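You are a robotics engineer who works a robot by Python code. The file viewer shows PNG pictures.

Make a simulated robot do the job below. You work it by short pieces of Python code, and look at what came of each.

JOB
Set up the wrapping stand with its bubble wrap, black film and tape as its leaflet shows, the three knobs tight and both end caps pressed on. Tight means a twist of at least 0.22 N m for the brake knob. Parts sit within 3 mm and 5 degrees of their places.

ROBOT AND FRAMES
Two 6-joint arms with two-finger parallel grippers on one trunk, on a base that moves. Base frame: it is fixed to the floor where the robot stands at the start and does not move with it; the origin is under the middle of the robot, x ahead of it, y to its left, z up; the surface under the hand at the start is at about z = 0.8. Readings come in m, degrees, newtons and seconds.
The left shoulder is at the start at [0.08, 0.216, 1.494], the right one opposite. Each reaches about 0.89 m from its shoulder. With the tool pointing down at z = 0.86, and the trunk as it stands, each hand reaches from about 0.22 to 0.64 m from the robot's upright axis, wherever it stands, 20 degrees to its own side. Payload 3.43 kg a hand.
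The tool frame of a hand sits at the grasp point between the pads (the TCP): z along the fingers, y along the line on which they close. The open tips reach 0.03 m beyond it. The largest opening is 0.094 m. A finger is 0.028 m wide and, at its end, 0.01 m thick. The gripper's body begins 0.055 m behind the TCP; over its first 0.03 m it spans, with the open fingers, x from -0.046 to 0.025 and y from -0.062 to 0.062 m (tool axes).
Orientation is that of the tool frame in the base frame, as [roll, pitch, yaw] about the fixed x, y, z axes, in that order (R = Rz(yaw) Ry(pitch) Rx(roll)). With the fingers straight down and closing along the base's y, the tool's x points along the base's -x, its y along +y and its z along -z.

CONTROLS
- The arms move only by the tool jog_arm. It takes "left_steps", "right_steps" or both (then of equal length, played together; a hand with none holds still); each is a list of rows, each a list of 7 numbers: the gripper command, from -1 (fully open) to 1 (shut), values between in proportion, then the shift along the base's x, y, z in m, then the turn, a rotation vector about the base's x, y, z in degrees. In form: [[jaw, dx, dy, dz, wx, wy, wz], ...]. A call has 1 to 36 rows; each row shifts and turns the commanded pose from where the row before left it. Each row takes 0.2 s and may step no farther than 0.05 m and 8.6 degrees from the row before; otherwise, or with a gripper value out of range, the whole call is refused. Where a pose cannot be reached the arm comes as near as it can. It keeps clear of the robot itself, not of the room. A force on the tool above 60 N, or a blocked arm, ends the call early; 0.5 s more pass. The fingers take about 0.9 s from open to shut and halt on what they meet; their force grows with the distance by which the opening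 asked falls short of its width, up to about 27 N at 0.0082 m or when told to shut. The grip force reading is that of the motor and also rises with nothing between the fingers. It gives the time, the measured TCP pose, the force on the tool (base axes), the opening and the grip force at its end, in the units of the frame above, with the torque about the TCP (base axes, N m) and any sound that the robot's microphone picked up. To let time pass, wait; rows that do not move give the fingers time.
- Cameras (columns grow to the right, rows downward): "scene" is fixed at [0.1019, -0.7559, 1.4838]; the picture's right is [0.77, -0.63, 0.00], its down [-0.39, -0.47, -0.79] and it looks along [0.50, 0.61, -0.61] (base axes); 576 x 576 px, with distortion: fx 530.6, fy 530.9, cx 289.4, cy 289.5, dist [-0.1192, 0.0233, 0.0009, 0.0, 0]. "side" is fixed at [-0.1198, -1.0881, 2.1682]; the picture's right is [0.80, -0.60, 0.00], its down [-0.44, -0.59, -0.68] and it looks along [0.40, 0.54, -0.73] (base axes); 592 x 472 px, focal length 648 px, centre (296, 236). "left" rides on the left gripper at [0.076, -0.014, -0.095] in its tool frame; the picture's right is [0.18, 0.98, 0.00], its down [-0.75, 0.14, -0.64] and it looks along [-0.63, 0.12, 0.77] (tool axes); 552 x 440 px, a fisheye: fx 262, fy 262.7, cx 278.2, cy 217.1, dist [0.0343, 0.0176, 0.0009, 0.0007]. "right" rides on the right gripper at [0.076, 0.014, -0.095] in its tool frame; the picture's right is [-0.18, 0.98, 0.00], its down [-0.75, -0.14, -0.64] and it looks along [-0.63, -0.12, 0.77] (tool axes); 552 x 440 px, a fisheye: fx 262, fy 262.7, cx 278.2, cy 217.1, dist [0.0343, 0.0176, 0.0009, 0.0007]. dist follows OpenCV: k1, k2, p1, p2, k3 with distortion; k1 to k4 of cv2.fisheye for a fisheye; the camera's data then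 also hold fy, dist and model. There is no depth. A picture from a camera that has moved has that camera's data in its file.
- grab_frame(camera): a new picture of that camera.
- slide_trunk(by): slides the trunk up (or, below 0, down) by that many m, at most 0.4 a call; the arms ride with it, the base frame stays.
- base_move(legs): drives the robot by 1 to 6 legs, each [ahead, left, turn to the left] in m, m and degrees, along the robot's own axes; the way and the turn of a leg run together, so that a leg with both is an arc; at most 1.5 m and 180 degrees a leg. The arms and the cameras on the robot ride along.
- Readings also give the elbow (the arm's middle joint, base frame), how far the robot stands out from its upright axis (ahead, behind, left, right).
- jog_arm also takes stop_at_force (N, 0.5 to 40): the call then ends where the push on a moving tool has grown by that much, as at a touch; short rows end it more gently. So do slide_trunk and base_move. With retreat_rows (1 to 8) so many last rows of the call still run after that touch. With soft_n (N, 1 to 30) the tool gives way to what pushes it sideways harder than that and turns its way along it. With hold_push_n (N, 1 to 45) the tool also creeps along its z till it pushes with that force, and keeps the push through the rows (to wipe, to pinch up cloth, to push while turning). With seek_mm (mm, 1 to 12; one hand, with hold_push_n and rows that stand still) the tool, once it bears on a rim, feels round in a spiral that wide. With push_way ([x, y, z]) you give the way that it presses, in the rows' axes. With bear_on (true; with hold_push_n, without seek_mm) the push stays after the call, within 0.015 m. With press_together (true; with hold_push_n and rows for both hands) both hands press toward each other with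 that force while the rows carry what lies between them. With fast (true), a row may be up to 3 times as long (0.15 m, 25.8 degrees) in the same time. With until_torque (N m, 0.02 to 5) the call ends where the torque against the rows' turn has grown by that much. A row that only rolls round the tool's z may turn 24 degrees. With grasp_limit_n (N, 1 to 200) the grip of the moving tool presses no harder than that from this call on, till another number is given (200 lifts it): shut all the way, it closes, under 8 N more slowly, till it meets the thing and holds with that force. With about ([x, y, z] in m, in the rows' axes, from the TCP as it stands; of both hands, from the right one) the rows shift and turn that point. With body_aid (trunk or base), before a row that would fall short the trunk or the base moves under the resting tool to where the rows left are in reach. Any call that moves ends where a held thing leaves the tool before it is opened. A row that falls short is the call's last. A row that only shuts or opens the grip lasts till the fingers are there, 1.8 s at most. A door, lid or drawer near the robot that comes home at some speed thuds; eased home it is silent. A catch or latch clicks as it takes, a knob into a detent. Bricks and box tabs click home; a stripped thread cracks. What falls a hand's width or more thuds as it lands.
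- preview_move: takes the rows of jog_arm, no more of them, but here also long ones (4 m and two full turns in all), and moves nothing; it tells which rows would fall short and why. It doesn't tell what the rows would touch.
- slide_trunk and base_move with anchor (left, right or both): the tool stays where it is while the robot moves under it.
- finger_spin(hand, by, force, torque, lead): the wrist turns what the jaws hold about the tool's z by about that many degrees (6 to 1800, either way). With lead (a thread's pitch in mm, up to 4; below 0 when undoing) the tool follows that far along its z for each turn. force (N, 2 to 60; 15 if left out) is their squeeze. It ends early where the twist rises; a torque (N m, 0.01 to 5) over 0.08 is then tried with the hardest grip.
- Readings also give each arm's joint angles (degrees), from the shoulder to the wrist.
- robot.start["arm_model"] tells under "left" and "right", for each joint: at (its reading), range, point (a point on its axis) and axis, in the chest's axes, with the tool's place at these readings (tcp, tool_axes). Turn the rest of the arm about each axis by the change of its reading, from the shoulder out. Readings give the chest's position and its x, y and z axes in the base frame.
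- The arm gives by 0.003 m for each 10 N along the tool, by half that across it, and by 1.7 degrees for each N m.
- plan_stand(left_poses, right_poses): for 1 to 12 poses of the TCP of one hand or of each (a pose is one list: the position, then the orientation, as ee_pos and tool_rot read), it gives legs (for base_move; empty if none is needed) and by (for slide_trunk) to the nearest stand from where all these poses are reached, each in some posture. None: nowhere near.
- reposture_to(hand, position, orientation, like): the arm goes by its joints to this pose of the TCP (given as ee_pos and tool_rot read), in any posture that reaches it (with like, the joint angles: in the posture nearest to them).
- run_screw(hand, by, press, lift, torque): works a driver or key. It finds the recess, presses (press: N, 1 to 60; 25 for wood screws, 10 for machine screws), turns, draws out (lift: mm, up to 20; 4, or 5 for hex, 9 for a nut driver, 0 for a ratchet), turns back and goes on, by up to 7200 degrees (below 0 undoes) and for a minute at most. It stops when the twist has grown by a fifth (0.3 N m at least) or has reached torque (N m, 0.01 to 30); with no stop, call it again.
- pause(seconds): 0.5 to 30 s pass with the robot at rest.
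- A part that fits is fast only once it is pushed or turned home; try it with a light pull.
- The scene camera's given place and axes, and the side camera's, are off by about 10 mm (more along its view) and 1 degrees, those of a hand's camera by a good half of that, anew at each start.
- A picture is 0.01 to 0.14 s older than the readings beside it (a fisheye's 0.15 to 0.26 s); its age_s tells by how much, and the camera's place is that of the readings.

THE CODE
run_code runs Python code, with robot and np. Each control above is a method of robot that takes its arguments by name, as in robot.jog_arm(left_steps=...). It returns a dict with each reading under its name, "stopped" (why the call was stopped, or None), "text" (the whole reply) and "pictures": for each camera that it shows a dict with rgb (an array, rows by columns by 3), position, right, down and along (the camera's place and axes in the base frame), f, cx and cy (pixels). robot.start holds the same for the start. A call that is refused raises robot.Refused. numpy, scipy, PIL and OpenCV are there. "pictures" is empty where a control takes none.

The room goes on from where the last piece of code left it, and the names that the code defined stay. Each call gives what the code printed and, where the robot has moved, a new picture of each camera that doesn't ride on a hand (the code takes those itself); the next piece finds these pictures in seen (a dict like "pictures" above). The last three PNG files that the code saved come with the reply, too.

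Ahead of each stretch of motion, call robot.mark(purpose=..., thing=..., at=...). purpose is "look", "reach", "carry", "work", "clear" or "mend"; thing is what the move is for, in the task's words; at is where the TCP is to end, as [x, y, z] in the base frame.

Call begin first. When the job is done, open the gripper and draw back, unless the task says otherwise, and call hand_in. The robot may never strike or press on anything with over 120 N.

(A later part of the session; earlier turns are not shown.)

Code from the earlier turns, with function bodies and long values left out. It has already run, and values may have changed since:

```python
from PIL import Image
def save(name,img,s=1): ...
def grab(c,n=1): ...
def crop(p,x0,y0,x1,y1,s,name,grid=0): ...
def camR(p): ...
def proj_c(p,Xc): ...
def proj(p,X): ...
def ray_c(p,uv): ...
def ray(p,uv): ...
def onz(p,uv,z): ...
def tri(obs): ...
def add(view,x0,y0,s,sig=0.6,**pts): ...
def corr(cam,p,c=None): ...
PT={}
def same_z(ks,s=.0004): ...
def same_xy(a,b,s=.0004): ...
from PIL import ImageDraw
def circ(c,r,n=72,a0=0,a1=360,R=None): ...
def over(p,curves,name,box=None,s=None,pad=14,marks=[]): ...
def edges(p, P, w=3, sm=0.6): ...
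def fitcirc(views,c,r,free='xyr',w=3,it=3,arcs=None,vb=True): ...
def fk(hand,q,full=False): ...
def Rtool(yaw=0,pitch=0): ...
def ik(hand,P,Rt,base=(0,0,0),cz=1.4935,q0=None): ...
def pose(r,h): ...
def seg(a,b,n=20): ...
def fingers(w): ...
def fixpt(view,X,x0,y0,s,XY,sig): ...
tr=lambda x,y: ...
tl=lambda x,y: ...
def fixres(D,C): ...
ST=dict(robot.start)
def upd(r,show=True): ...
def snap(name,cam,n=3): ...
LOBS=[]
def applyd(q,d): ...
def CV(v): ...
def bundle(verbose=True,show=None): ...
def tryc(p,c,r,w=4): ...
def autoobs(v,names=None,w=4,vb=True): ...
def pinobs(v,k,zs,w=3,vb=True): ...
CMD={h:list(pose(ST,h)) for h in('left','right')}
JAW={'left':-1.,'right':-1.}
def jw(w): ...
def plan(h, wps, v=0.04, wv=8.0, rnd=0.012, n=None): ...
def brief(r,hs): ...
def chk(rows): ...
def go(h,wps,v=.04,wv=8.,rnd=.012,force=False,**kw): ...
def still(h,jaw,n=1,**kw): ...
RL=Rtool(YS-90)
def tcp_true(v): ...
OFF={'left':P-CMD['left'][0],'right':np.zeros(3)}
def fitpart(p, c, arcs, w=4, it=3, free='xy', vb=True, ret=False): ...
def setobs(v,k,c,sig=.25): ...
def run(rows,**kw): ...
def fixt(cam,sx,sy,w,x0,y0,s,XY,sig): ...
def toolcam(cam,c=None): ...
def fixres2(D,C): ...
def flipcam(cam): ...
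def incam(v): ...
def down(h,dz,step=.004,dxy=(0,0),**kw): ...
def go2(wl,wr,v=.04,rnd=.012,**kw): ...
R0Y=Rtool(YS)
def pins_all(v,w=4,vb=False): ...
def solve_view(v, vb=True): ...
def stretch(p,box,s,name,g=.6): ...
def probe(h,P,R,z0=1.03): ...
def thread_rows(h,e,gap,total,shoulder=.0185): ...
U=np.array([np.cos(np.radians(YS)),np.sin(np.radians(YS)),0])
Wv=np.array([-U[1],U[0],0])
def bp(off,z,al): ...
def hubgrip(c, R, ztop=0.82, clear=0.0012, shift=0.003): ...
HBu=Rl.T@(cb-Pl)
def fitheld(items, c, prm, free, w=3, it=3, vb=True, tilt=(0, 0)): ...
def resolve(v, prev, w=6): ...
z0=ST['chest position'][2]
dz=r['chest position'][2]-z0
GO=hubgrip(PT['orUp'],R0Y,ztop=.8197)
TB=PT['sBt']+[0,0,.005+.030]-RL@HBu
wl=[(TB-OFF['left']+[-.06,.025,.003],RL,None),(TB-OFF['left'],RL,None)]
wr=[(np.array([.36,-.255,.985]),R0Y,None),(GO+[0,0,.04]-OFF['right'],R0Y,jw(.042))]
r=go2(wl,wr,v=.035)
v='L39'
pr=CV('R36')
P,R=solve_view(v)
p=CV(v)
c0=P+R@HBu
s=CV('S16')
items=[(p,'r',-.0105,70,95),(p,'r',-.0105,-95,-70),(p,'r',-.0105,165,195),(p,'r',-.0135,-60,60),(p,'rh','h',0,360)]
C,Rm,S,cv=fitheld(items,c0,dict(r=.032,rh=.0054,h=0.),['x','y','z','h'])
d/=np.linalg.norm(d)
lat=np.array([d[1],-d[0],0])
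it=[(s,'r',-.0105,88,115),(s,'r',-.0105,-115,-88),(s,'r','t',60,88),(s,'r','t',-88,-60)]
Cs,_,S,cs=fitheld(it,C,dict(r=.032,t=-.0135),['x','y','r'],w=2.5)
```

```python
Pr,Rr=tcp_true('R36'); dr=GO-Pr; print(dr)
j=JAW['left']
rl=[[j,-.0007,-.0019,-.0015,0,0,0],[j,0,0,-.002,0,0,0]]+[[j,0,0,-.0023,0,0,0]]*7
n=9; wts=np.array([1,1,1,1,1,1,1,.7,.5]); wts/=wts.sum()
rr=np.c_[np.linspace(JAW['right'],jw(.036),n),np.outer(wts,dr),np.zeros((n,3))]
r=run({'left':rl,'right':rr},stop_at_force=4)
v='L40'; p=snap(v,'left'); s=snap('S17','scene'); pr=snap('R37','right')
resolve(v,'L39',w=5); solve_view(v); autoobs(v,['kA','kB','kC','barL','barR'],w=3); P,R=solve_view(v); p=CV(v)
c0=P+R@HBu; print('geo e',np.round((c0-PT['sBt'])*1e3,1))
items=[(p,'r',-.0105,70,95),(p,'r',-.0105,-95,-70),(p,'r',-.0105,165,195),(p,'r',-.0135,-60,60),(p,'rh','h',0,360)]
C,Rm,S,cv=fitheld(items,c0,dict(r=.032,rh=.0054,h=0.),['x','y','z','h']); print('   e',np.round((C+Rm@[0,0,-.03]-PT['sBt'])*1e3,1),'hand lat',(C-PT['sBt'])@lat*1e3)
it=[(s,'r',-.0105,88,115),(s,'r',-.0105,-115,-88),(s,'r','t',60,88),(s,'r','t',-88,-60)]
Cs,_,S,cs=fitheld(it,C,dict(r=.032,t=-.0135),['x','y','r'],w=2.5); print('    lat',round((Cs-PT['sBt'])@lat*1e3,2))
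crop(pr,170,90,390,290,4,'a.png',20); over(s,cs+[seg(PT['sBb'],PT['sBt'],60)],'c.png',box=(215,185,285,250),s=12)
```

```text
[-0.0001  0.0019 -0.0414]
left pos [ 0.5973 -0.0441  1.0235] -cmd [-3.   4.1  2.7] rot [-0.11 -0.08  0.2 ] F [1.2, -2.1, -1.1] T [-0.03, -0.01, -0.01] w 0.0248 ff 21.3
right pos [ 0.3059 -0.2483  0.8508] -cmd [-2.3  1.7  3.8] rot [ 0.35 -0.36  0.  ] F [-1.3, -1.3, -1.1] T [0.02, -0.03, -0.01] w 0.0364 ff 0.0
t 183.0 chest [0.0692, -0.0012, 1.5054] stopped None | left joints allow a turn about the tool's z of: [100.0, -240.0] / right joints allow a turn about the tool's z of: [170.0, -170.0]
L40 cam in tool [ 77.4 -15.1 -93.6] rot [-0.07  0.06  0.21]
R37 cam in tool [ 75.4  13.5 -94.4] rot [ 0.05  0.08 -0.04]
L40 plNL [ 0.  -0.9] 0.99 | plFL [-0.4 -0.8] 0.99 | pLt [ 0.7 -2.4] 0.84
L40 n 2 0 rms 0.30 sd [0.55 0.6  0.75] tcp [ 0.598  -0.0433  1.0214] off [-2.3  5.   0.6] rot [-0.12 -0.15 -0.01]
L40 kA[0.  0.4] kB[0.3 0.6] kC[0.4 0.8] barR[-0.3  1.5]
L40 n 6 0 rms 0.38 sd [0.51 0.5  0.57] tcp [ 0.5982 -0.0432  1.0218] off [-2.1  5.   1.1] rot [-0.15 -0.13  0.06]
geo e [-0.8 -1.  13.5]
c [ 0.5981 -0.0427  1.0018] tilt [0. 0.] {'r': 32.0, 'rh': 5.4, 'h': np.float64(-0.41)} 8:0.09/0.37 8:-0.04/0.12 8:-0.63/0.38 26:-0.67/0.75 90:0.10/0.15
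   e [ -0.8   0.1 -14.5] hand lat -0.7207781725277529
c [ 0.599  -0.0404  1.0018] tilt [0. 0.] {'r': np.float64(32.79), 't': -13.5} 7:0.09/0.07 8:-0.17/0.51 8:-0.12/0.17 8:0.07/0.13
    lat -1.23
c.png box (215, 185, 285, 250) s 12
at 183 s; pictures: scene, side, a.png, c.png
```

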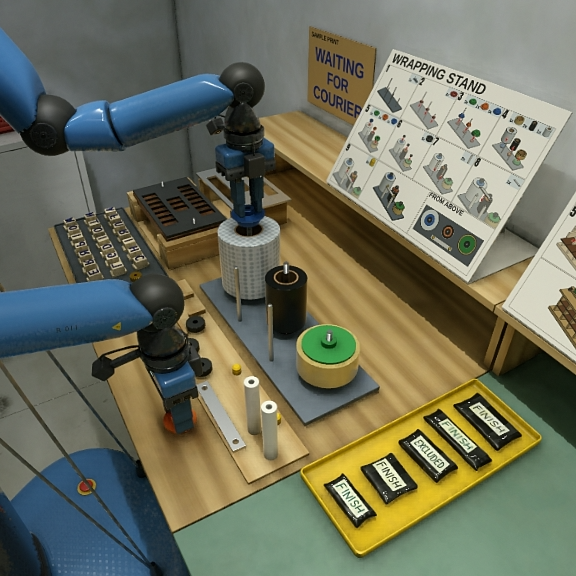

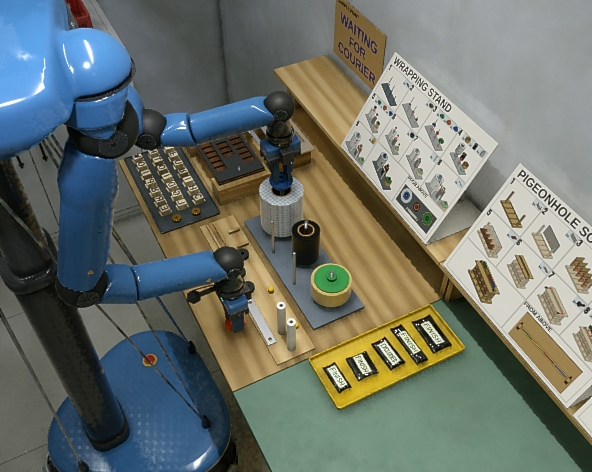

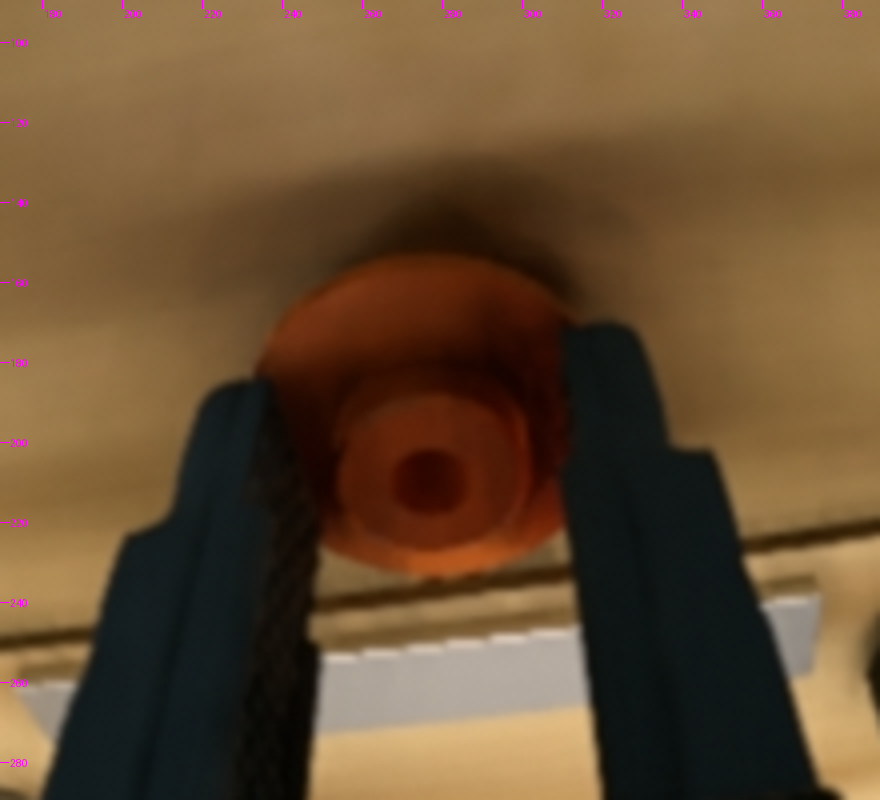

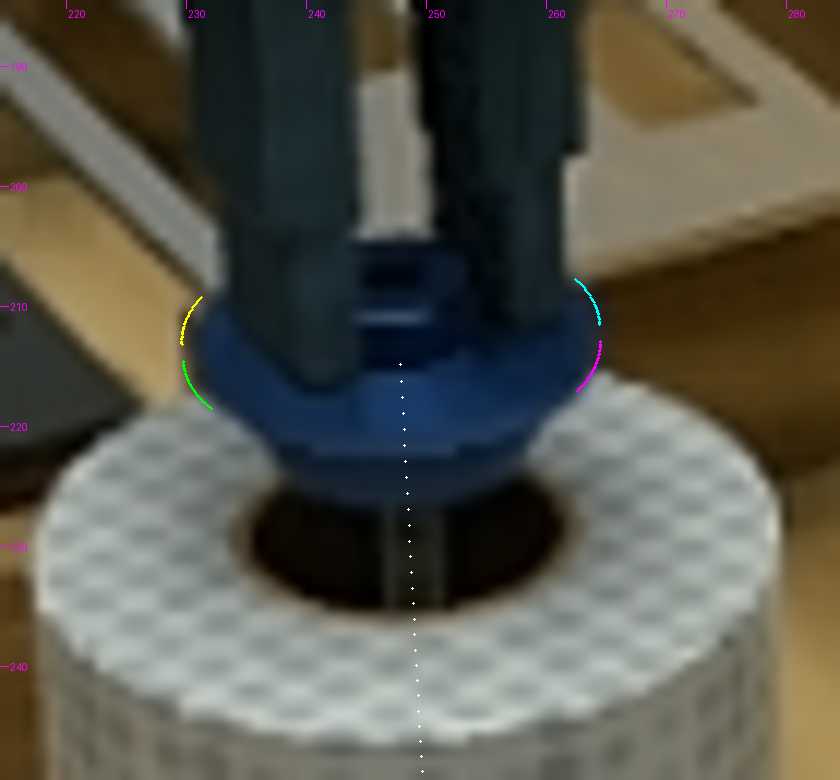

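```python
rl=[[j,.0006,-.0006,-.001,0,0,0]]+[[j,0,0,-.0018,0,0,0]]*4+[[j,0,0,-.004,0,0,0]]*5+[[j,0,0,-.002,0,0,0]]*4
rr=[[1,0,0,0,0,0,0]]*len(rl)
r=run({'left':rl,'right':rr},stop_at_force=5)
```

```text
left pos [ 0.5994 -0.044   0.9919] -cmd [-1.5  4.8  1.1] rot [-0.   0.   0.2] F [-0.5, 0.1, -0.8] T [-0.04, 0.06, 0.02] w 0.0248 ff 20.8
right pos [ 0.3059 -0.2483  0.8507] -cmd [-2.3  1.7  3.7] rot [ 0.37 -0.26  0.  ] F [0.6, 0.5, 0.6] T [0.01, 0.0, 0.0] w 0.0247 ff 20.6
t 186.6 chest [0.0688, -0.0008, 1.5054] stopped stopped in row 14 (left hand): the force on the tool changed by as much as was asked; the commanded pose now lies on the row's line, as far along as the tool got | left joints allow a turn about the tool's z of: [100.0, -240.0] / right joints allow a turn about the tool's z of: [170.0, -170.0] / stopped in row 14 (left hand): the force on the tool changed by as much as was asked; the commanded pose now lies on the row's line, as far along as the tool got
at 187 s; pictures: scene, side
```

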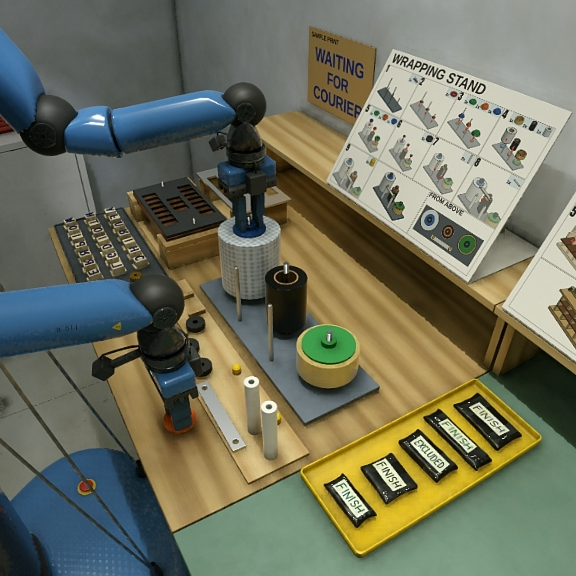

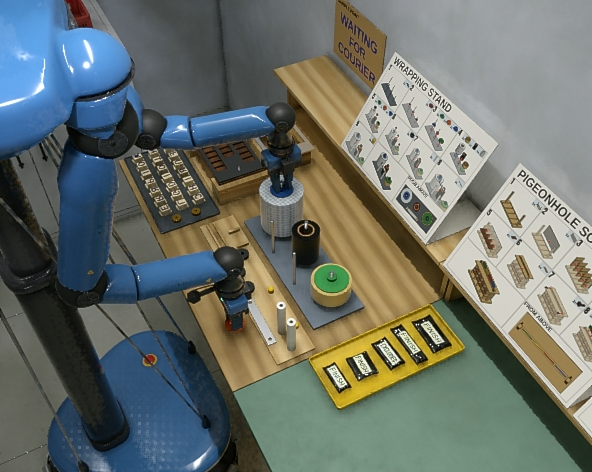

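```python
v='L41'; p=snap(v,'left'); s=snap('S18','scene'); pr=snap('R38','right')
resolve(v,'L40',w=5); solve_view(v); autoobs(v,['kA','kB','kC','barL','barR'],w=3); P,R=solve_view(v); p=CV(v)
over(p,[circ(PT['sBt'],.004)],'a.png',box=(170,50,400,290),s=4)
crop(s,215,190,285,255,12,'c.png',10)
autoobs('R38',['kA','kB','kC'],w=6); Pr,Rr=solve_view('R38'); pr=CV('R38')
items=[(pr,'r',-.0105,165,195),(pr,'r',-.0135,-45,45),(pr,'rh','h',0,360)]
C,Rm,S,cv=fitheld(items,PT['orUp'],dict(r=.026,rh=.0054,h=0.),['x','y','r','rh','h']); print(C-Pr)
HO=Rr.T@(C-Pr)
over(pr,cv,'b.png',box=(210,140,345,255),s=7)
```

```text
L41 cam in tool [ 76.2 -14.8 -94.5] rot [ 0.02 -0.1   0.02]
R38 cam in tool [ 75.5  13.6 -94.4] rot [ 0.08  0.02 -0.03]
L41 plNL [ 1.4 -0.5] 1.00 | plFL [ 1.8 -0.4] 0.99
L41 n 2 0 rms 0.38 sd [0.64 0.52 0.72] tcp [ 0.5993 -0.0443  0.9907] off [-1.6  4.6 -0.2] rot [-0.13  0.1   0.17]
L41 kA[-0.4 -0.8] kB[-0.6 -1.2] kC[-0.7 -1.4]
L41 n 5 0 rms 0.44 sd [0.56 0.47 0.55] tcp [ 0.5991 -0.0441  0.9899] off [-1.8  4.8 -0.9] rot [-0.08  0.06  0.12]
a.png box (170, 50, 400, 290) s 4
R38 kA[1.7 1.9] kB[1.8 1.5] kC[1.6 0.9]
R38 n 3 0 rms 0.36 sd [0.55 0.38 0.5 ] tcp [ 0.3062 -0.2506  0.8502] off [-2.1 -0.6  3.3] rot [ 0.27 -0.2  -0.02]
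c [ 0.307  -0.2501  0.8305] tilt [0. 0.] {'r': np.float64(26.33), 'rh': np.float64(5.41), 'h': np.float64(-0.25)} 5:0.01/0.33 18:-0.01/0.37 67:-0.00/0.47
[ 0.0009  0.0005 -0.0197]
b.png box (210, 140, 345, 255) s 7
at 187 s; pictures: a.png, c.png, b.png
```

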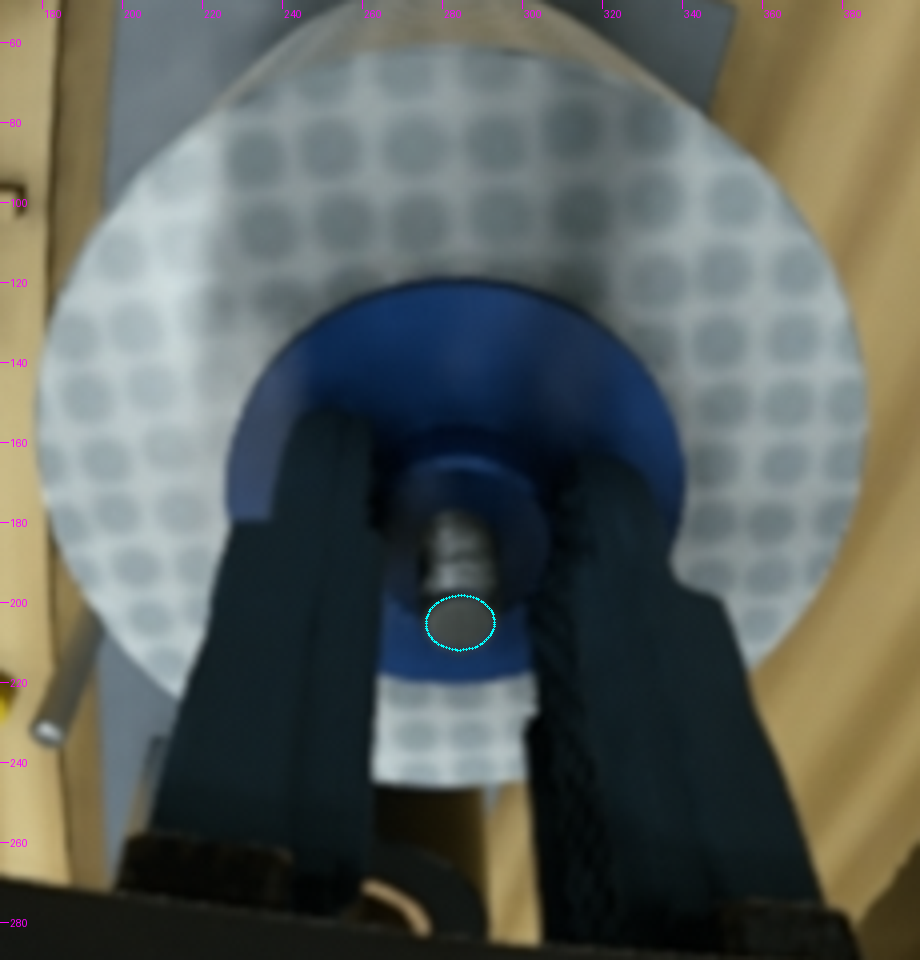

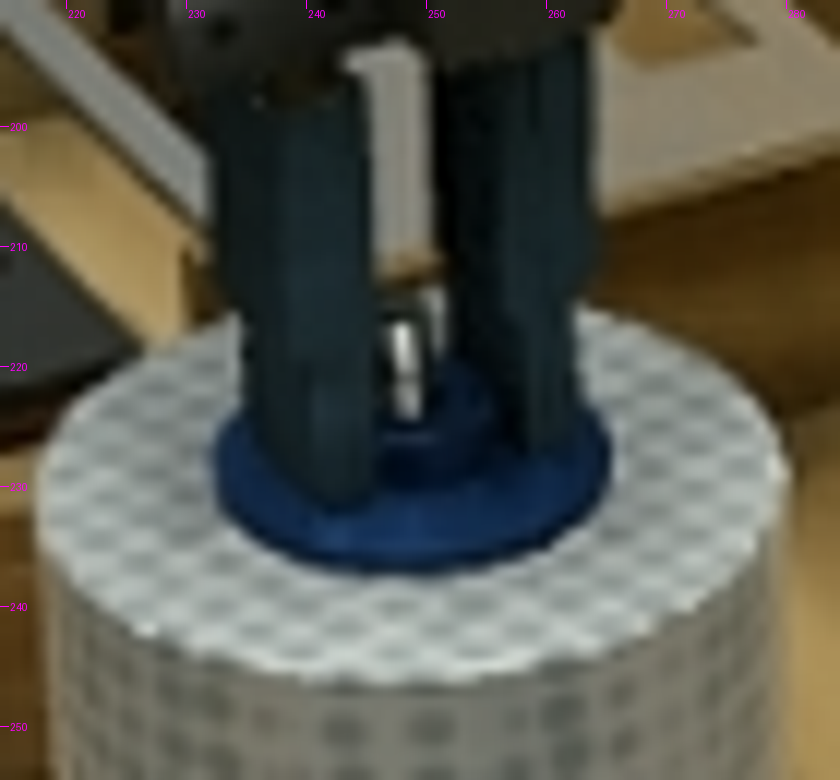

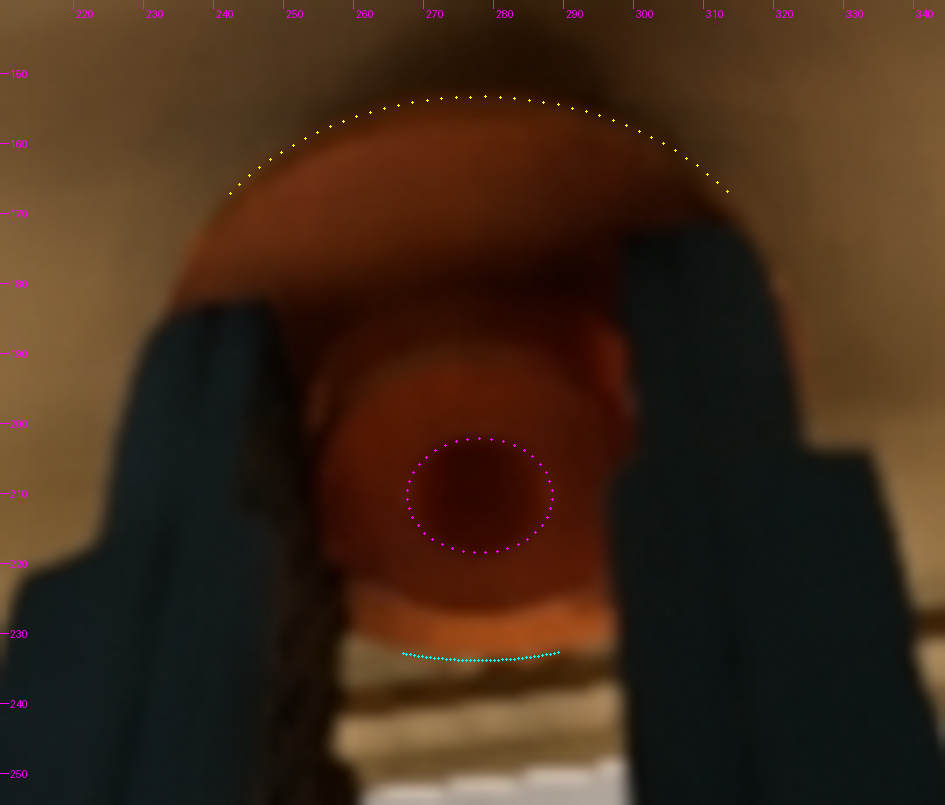

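```python
crop(CV('L36'),390,60,530,180,8,'a.png',10); crop(CV('L33'),105,90,215,185,10,'b.png',10); crop(CV('S7'),165,295,225,345,16,'c.png',10)
```

```text
at 187 s; pictures: a.png, b.png, c.png
```

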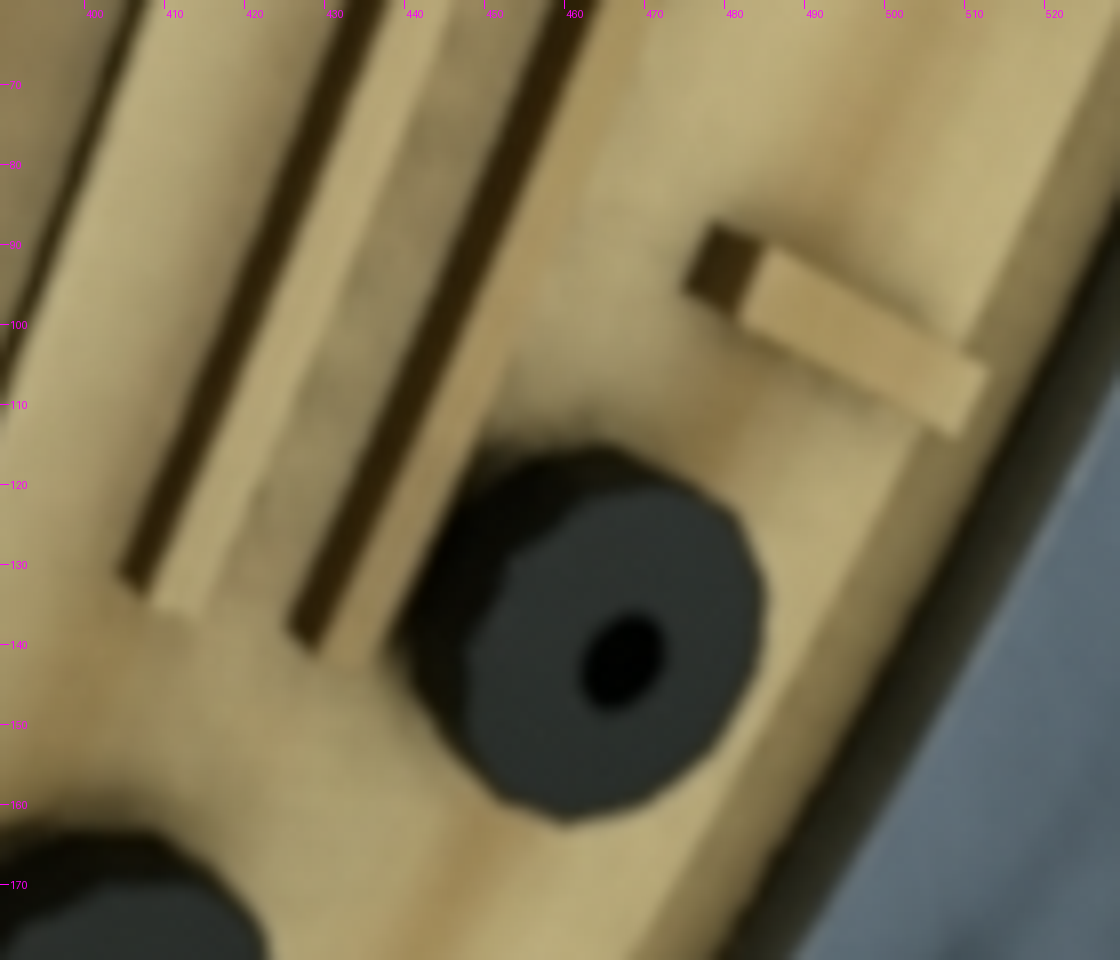

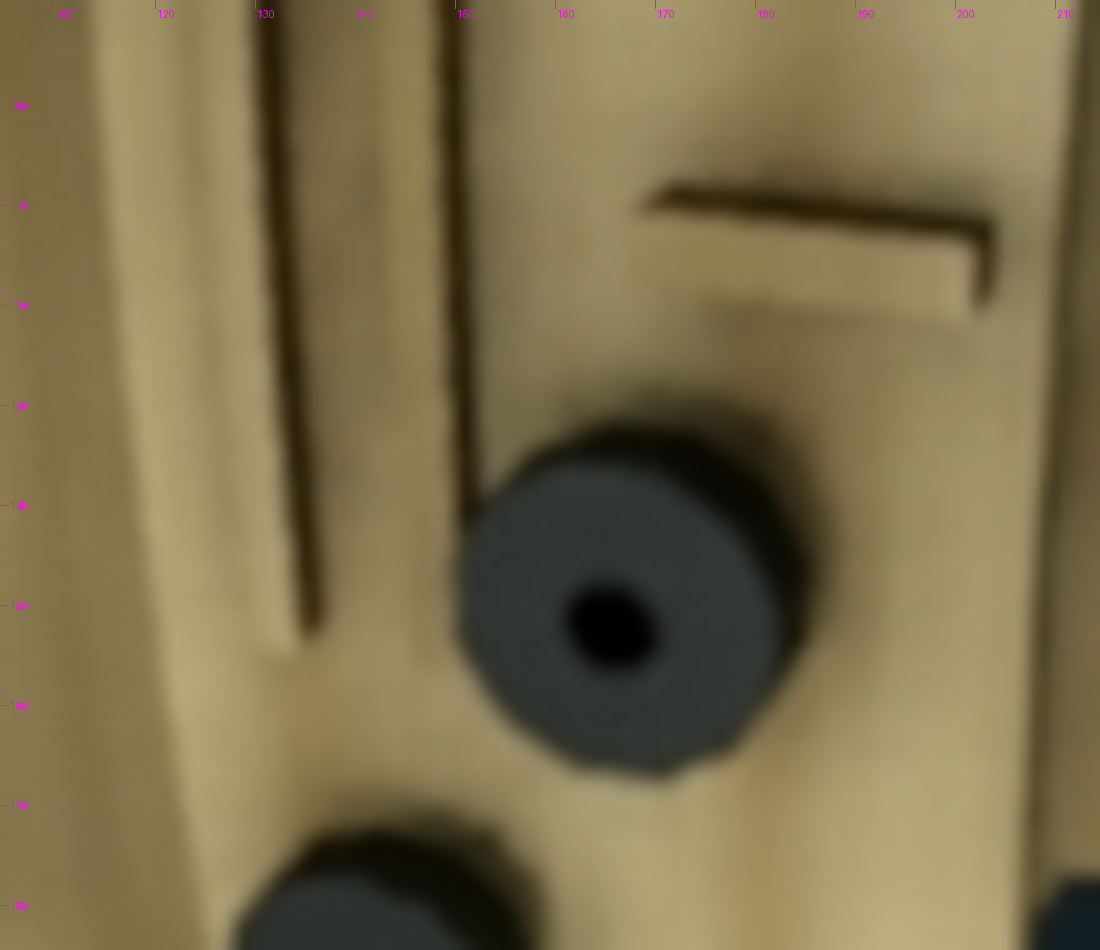

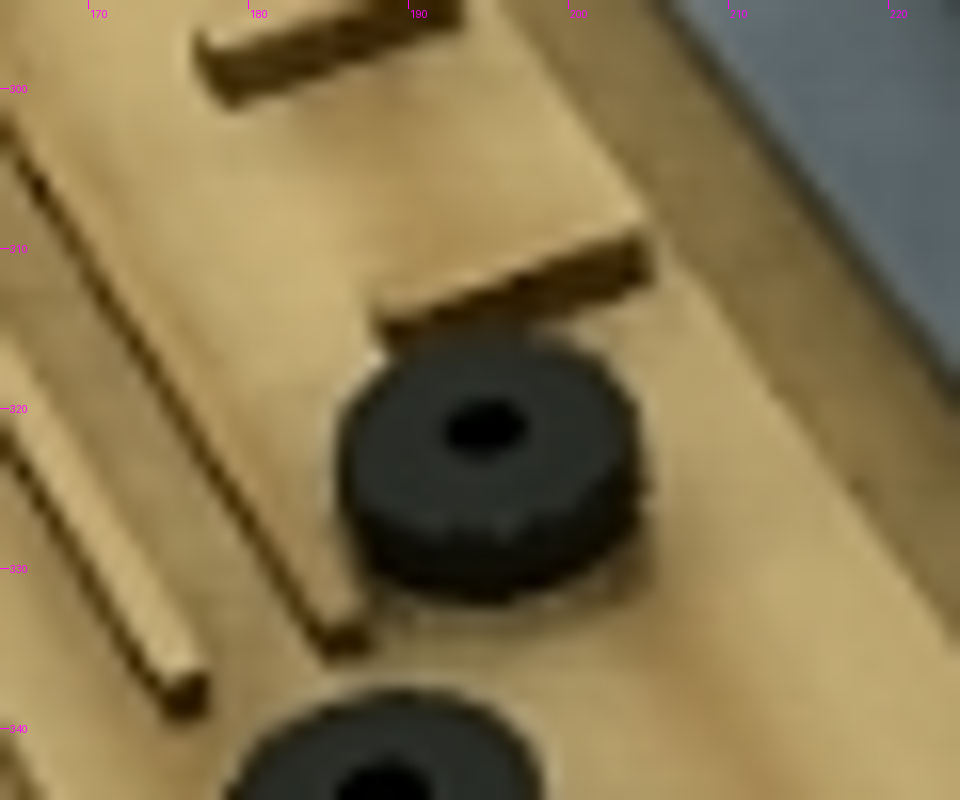

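```python
def px(x0,y0,s,X,Y): return np.array([x0+X/s-.5,y0+Y/s-.5])
A=CV('L36');B=CV('L33');S_=CV('S7')
for nm,o in dict(shortFar=[(A,px(390,60,8,958,442)),(B,px(105,90,10,972,325)),(S_,px(165,295,16,643,232))],shortNear=[(A,px(390,60,8,738,320)),(S_,px(165,295,16,378,322))],longEnd=[(A,px(390,60,8,320,655)),(S_,px(165,295,16,322,635))],long2=[(A,px(390,60,8,148,600)),(S_,px(165,295,16,168,690))]).items():
    X,e=tri(o); d=X-PT['kA']; print(nm,X,'U %.1f W %.1f'%(d@U*1e3,d@Wv*1e3),e)
for k in('kA','kB','kC'):
    vs=[CV(n) for n in (('L36','L33','S7','R36') if k!='kC' else ('L33','S7','R36'))]
    it=[(q,'r','zt',110,250) for q in vs]+[(q,'rb','zb',-60,60) for q in vs]+[(q,'rh',0,0,360) for q in vs]
    C,_,S,cv=fitheld(it,PT[k],dict(r=.018,zt=-.004,rb=.018,zb=-.017,rh=.005),['x','y','z','r','zt','rb','zb','rh'],w=2.5)
    if k=='kA': over(A,[cv[0],cv[4],cv[8]],'a.png',s=12)
    if k=='kC': over(vs[2],[cv[2],cv[5],cv[8]],'b.png',s=12)
```

```text
shortFar [ 0.4847 -0.0423  0.8158] U 34.4 W 33.2 [array([-0.5, -0.2]), array([-0.2,  0.1]), array([ 0.2, -0.2])]
shortNear [ 0.45   -0.0369  0.8165] U -0.8 W 33.2 [array([-0.9,  0. ]), array([ 0.1, -0.3])]
longEnd [ 0.4176 -0.0779  0.8128] U -26.5 W -12.2 [array([-0.9, -0.1]), array([ 0.2, -0.3])]
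long2 [ 0.3982 -0.0749  0.8126] U -46.2 W -12.2 [array([-0.3,  0.1]), array([ 0.1, -0.1])]
c [ 0.4457 -0.0698  0.8232] tilt [0. 0.] {'r': np.float64(17.64), 'zt': np.float64(-0.55), 'rb': np.float64(14.7), 'zb': np.float64(-17.22), 'rh': np.float64(4.75)} 35:-0.01/0.16 35:0.10/0.17 27:-0.10/0.42 28:0.10/0.44 23:-0.10/0.78 29:-0.04/0.70 30:0.74/0.22 20:-0.65/0.59 90:-0.11/0.07 90:0.10/0.09 90:-0.00/0.08 90:0.11/0.10
a.png box (426, 102, 499, 176) s 12
c [ 0.404  -0.1166  0.8232] tilt [0. 0.] {'r': np.float64(17.58), 'zt': np.float64(-0.58), 'rb': np.float64(16.9), 'zb': np.float64(-17.58), 'rh': np.float64(4.73)} 35:-0.11/0.14 35:0.09/0.14 35:-0.10/0.10 35:0.09/0.13 21:-0.01/0.45 23:-0.60/0.71 6:1.30/0.06 29:0.10/0.31 90:-0.10/0.07 90:0.10/0.06 90:-0.10/0.10 90:0.09/0.10
c [ 0.3948 -0.174   0.8233] tilt [0. 0.] {'r': np.float64(17.5), 'zt': np.float64(-0.65), 'rb': np.float64(20.23), 'zb': np.float64(-13.95), 'rh': np.float64(4.66)} 35:0.10/0.23 35:-0.10/0.09 35:-0.00/0.11 20:-0.24/0.44 25:0.11/0.30 90:0.20/0.08 90:-0.20/0.09 90:-0.01/0.08
b.png box (356, 183, 429, 254) s 12
at 187 s; pictures: a.png, b.png
```

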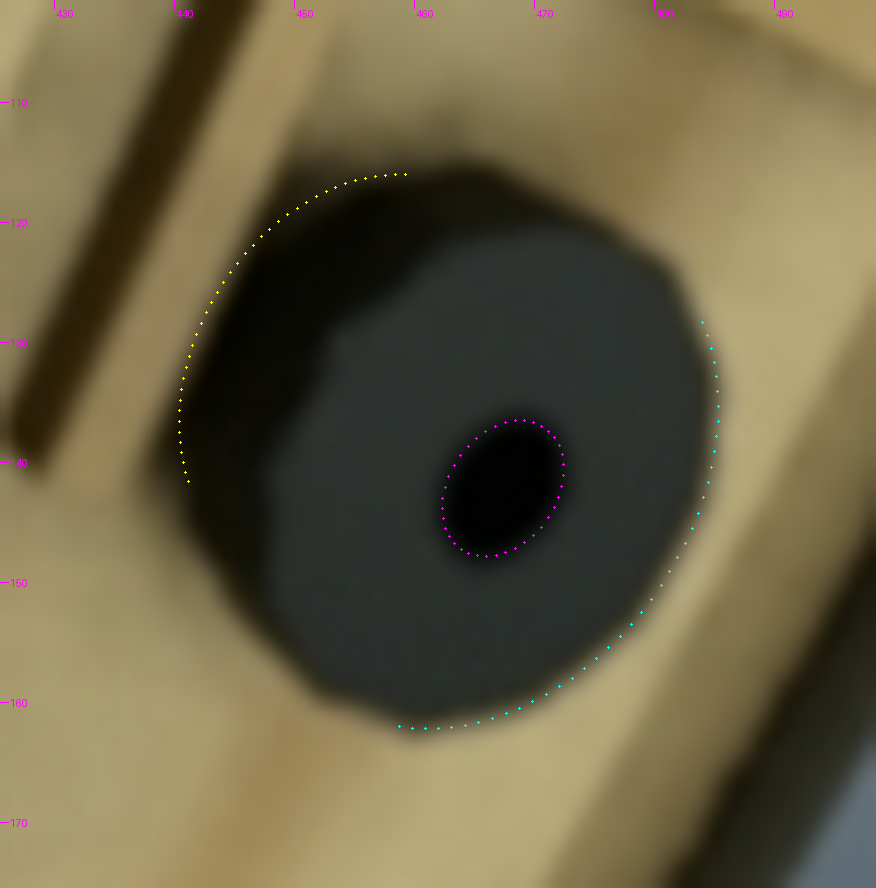

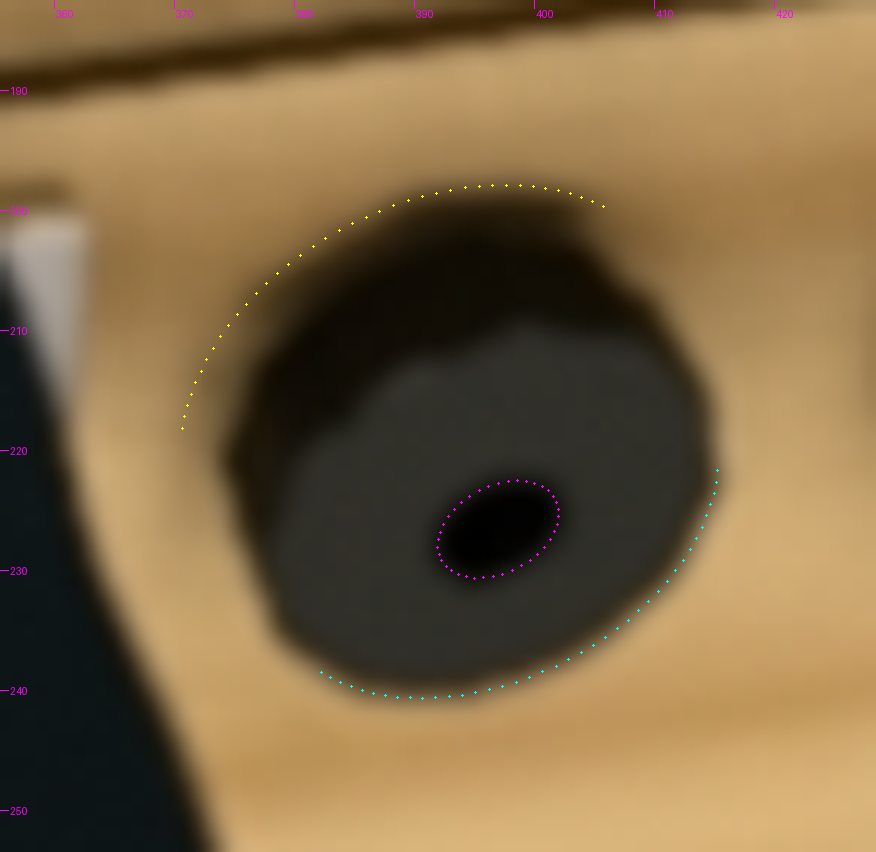

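```python
PT['kA']=np.array([.4457,-.0698,.8232]); PT['kB']=np.array([.404,-.1166,.8232]); PT['kC']=np.array([.3948,-.174,.8232])
robot.mark(purpose='clear',thing='blue upper cone',at=[.599,-.043,1.025])
r=run({'left':[[jw(.046),0,0,-.0005,0,0,0]]})
OFF['left']=np.array([-.002,.0045,.002]); OFF['right']=np.array([-.002,.0005,.0025])
GK=np.r_[PT['kA'][:2],.8445]
TO=PT['sFt']+[0,0,.005+.030]-R0Y@HO; print(TO)
L0=CMD['left'][0].copy(); R0=CMD['right'][0].copy()
wl=[(L0+[0,0,.042],RL,None),(np.array([.455,-.068,1.02]),RL,jw(.05)),(GK+[0,0,.04]-OFF['left'],RL,jw(.05))]
wr=[(R0+[.002,0,.05],R0Y,None),(np.array([.42,-.228,1.012]),R0Y,None),(TO-OFF['right'],R0Y,None)]
robot.mark(purpose='carry',thing='orange upper cone',at=list(TO-[0,0,.05]))
r=go2(wl,wr,v=.035)
```

```text
left pos [ 0.5974 -0.0433  0.9901] -cmd [-3.5  5.5 -0.2] rot [-0.   0.   0.2] F [0.2, 0.3, 0.7] T [0.0, -0.01, -0.01] w 0.0458 ff 0.1
t 187.4 chest [0.0688, -0.0009, 1.5054] stopped None | left joints allow a turn about the tool's z of: [100.0, -240.0]
[ 0.5772 -0.1825  1.0151]
left pos [ 0.4458 -0.0696  0.8817] -cmd [-1.9  4.7 -0.8] rot [-0.11 -0.08  0.3 ] F [0.2, -0.4, 0.7] T [0.03, 0.01, 0.01] w 0.0498 ff 0.1
right pos [ 0.5794 -0.1822  1.0151] -cmd [0.2 0.8 2.5] rot [ 0.35 -0.36  0.  ] F [-0.5, 0.4, -0.2] T [0.02, 0.01, 0.01] w 0.0247 ff 20.8
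t 190.5 chest [0.0687, -0.0009, 1.5054] stopped None | left joints allow a turn about the tool's z of: [110.0, -220.0] / right joints allow a turn about the tool's z of: [150.0, -180.0]
at 190 s; pictures: scene, side
```

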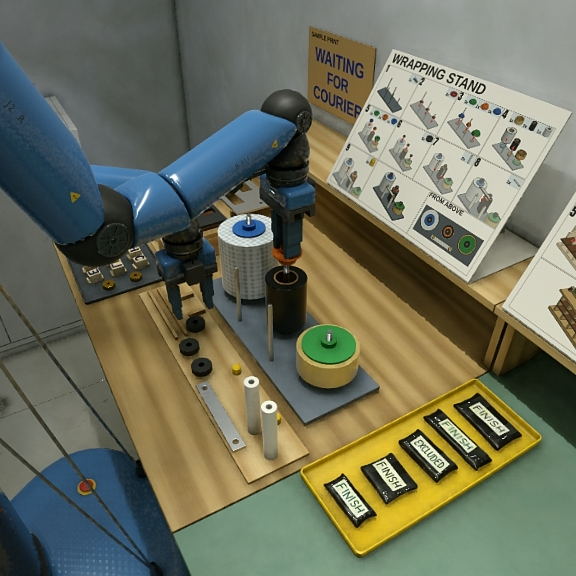

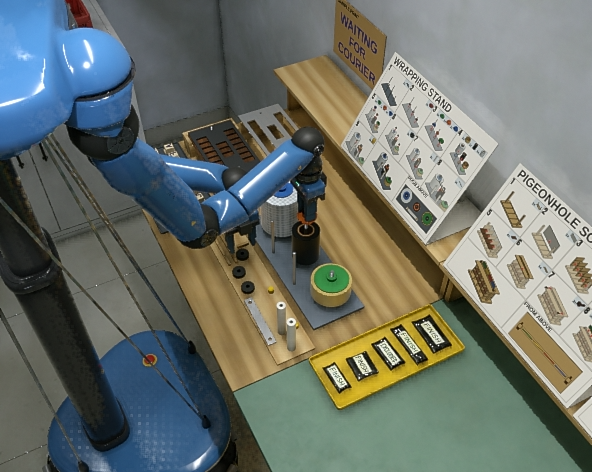

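```python
v='R39'; p=snap(v,'right'); pl=snap('L42','left'); s=snap('S19','scene')
over(p,[np.array([PT[k] for k in('plNR','plFR','sBt','sFt','sTt','pRt','pLt','trFR','cap1','cap2')])],'a.png',box=(0,0,552,440),s=2)
autoobs('L42',['kA','kB','kC','barL'],w=6); solve_view('L42'); pl=CV('L42')
over(pl,[circ(PT['kA'],.00475),circ(PT['kA'],.0176),np.array([PT[k] for k in('plNL','pLb','pLt','trFL','trNL','cap1')])],'b.png',box=(0,0,552,440),s=2)
crop(s,255,225,325,295,12,'c.png',10)
```

```text
R39 cam in tool [ 77.1  13.7 -94.2] rot [-0.03  0.08 -0.1 ]
L42 cam in tool [ 76.4 -16.3 -95.3] rot [0.06 0.02 0.09]
a.png box (0, 0, 552, 440) s 2
L42 kA[-0.4  0.4]
L42 n 1 0 rms 0.08 sd [0.32 0.46 0.74] tcp [ 0.4457 -0.069   0.8812] off [-2.   5.3 -1.3] rot [-0.1  -0.04  0.21]
b.png box (0, 0, 552, 440) s 2
at 190 s; pictures: a.png, b.png, c.png
```

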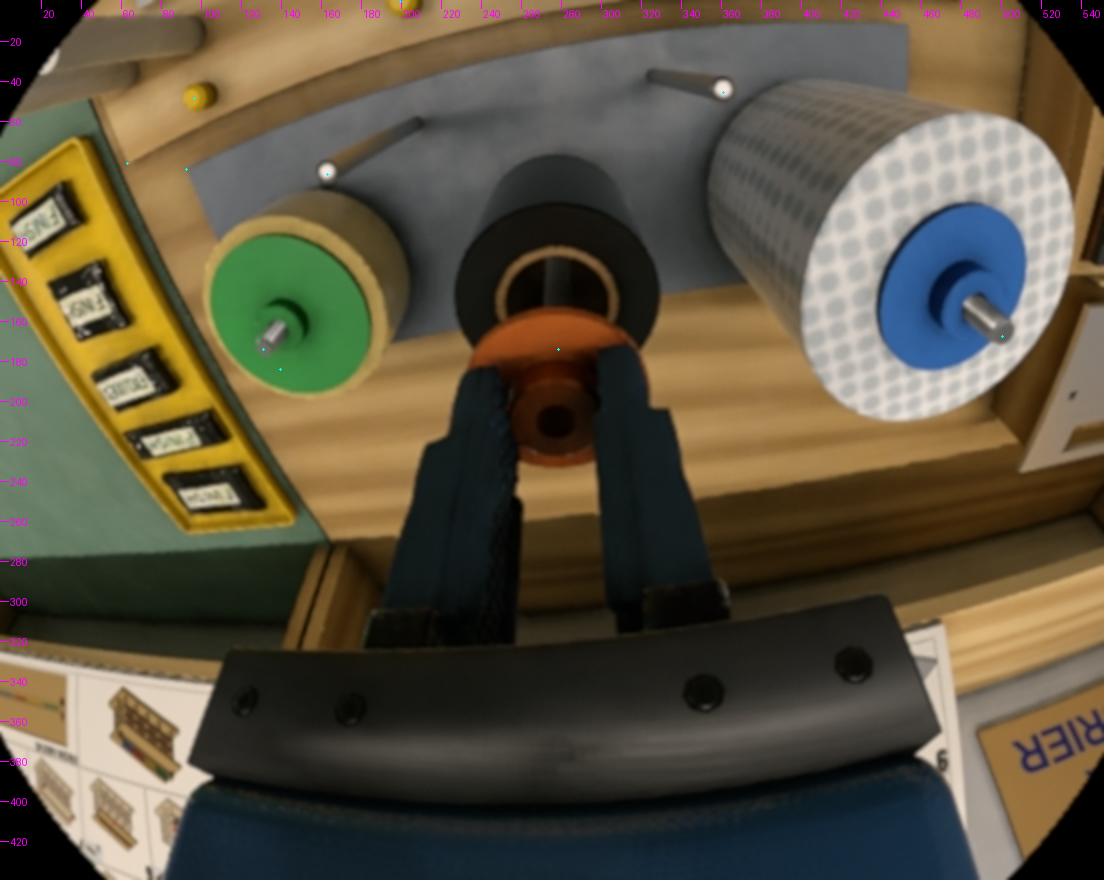

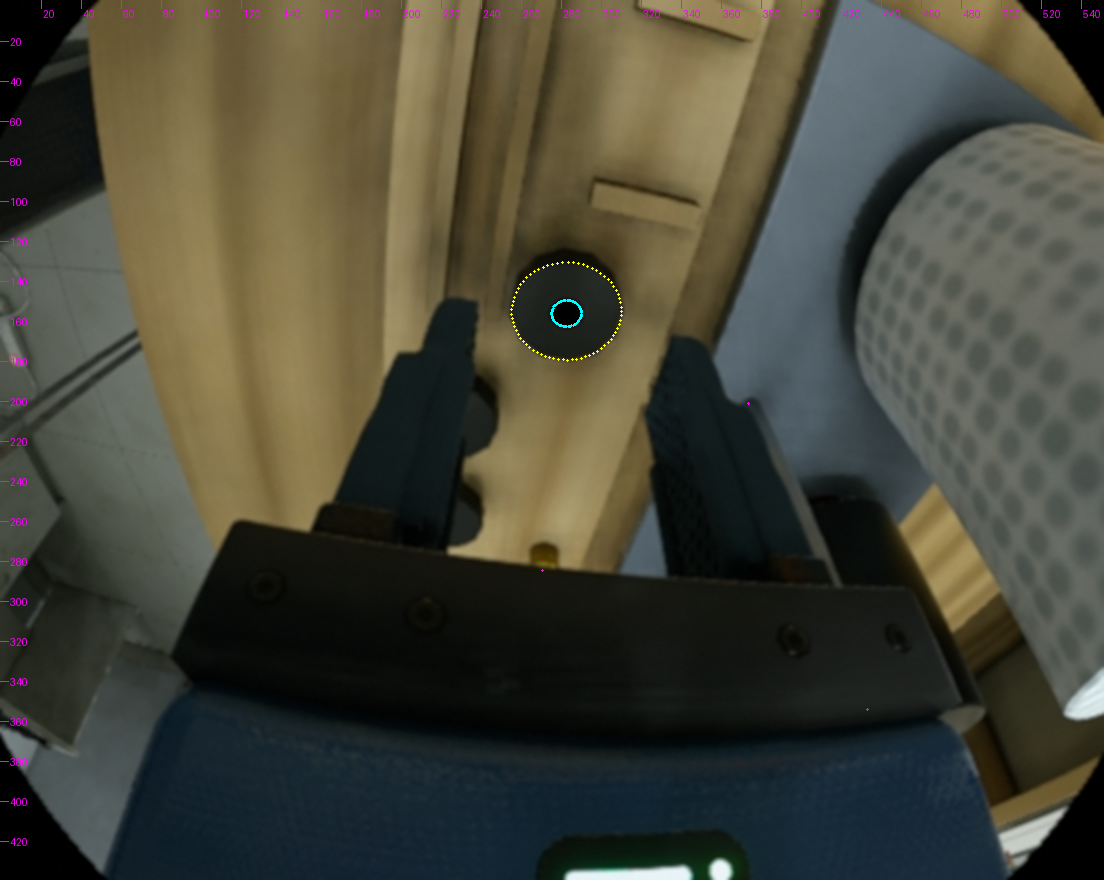

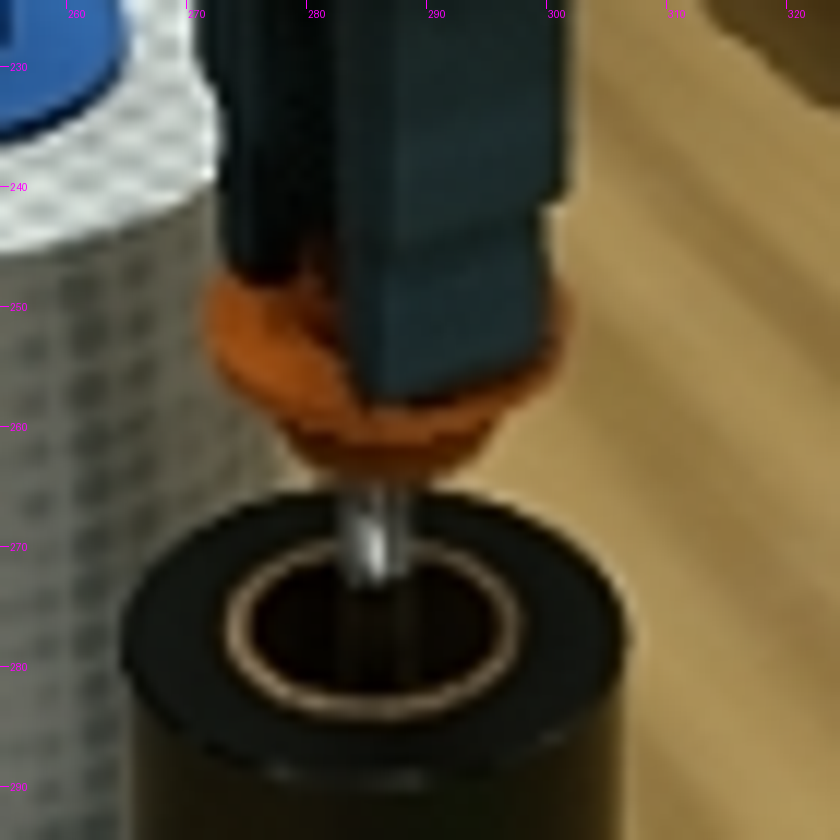

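```python
def montage(p,names,name,h=12,s=12,pts=None):
    # tiles of 2h x 2h px round the projected points; returns the tile origins
    H,W=p['rgb'].shape[:2]; tiles=[]; org={}
    pad=np.pad(p['rgb'],((h+40,h+40),(h+40,h+40),(0,0)))
    for k in names:
        u=proj(p,PT[k])[0]; x0,y0=int(round(u[0]))-h,int(round(u[1]))-h
        im=Image.fromarray(pad[y0+h+40:y0+3*h+40,x0+h+40:x0+3*h+40]).resize((2*h*s,2*h*s),Image.BICUBIC); d=ImageDraw.Draw(im)
        q=(u-[x0,y0]+.5)*s; d.ellipse([q[0]-1.5,q[1]-1.5,q[0]+1.5,q[1]+1.5],fill=(0,255,255)); d.text((3,3),k,fill=(255,0,255)); tiles.append(im); org[k]=(x0,y0,len(tiles)-1)
    n=min(4,len(tiles)); M=Image.new('RGB',(n*2*h*s,((len(tiles)+3)//4)*2*h*s))
    for i,t in enumerate(tiles): M.paste(t,((i%4)*2*h*s,(i//4)*2*h*s))
    M.save(name); globals()['MONT']=(org,h,s)
def madd(v,sig=.5,**pts):
    org,h,s=MONT
    for k,(X,Y) in pts.items():
        x0,y0,i=org[k]; add(v,x0,y0,s,sig=sig,**{k:(X-(i%4)*2*h*s,Y-(i//4)*2*h*s)})
montage(p,['pRt','pLt','sBt','sTt','plNR','trFR','plNL'],'a.png')
```

```text
at 190 s; pictures: a.png
```

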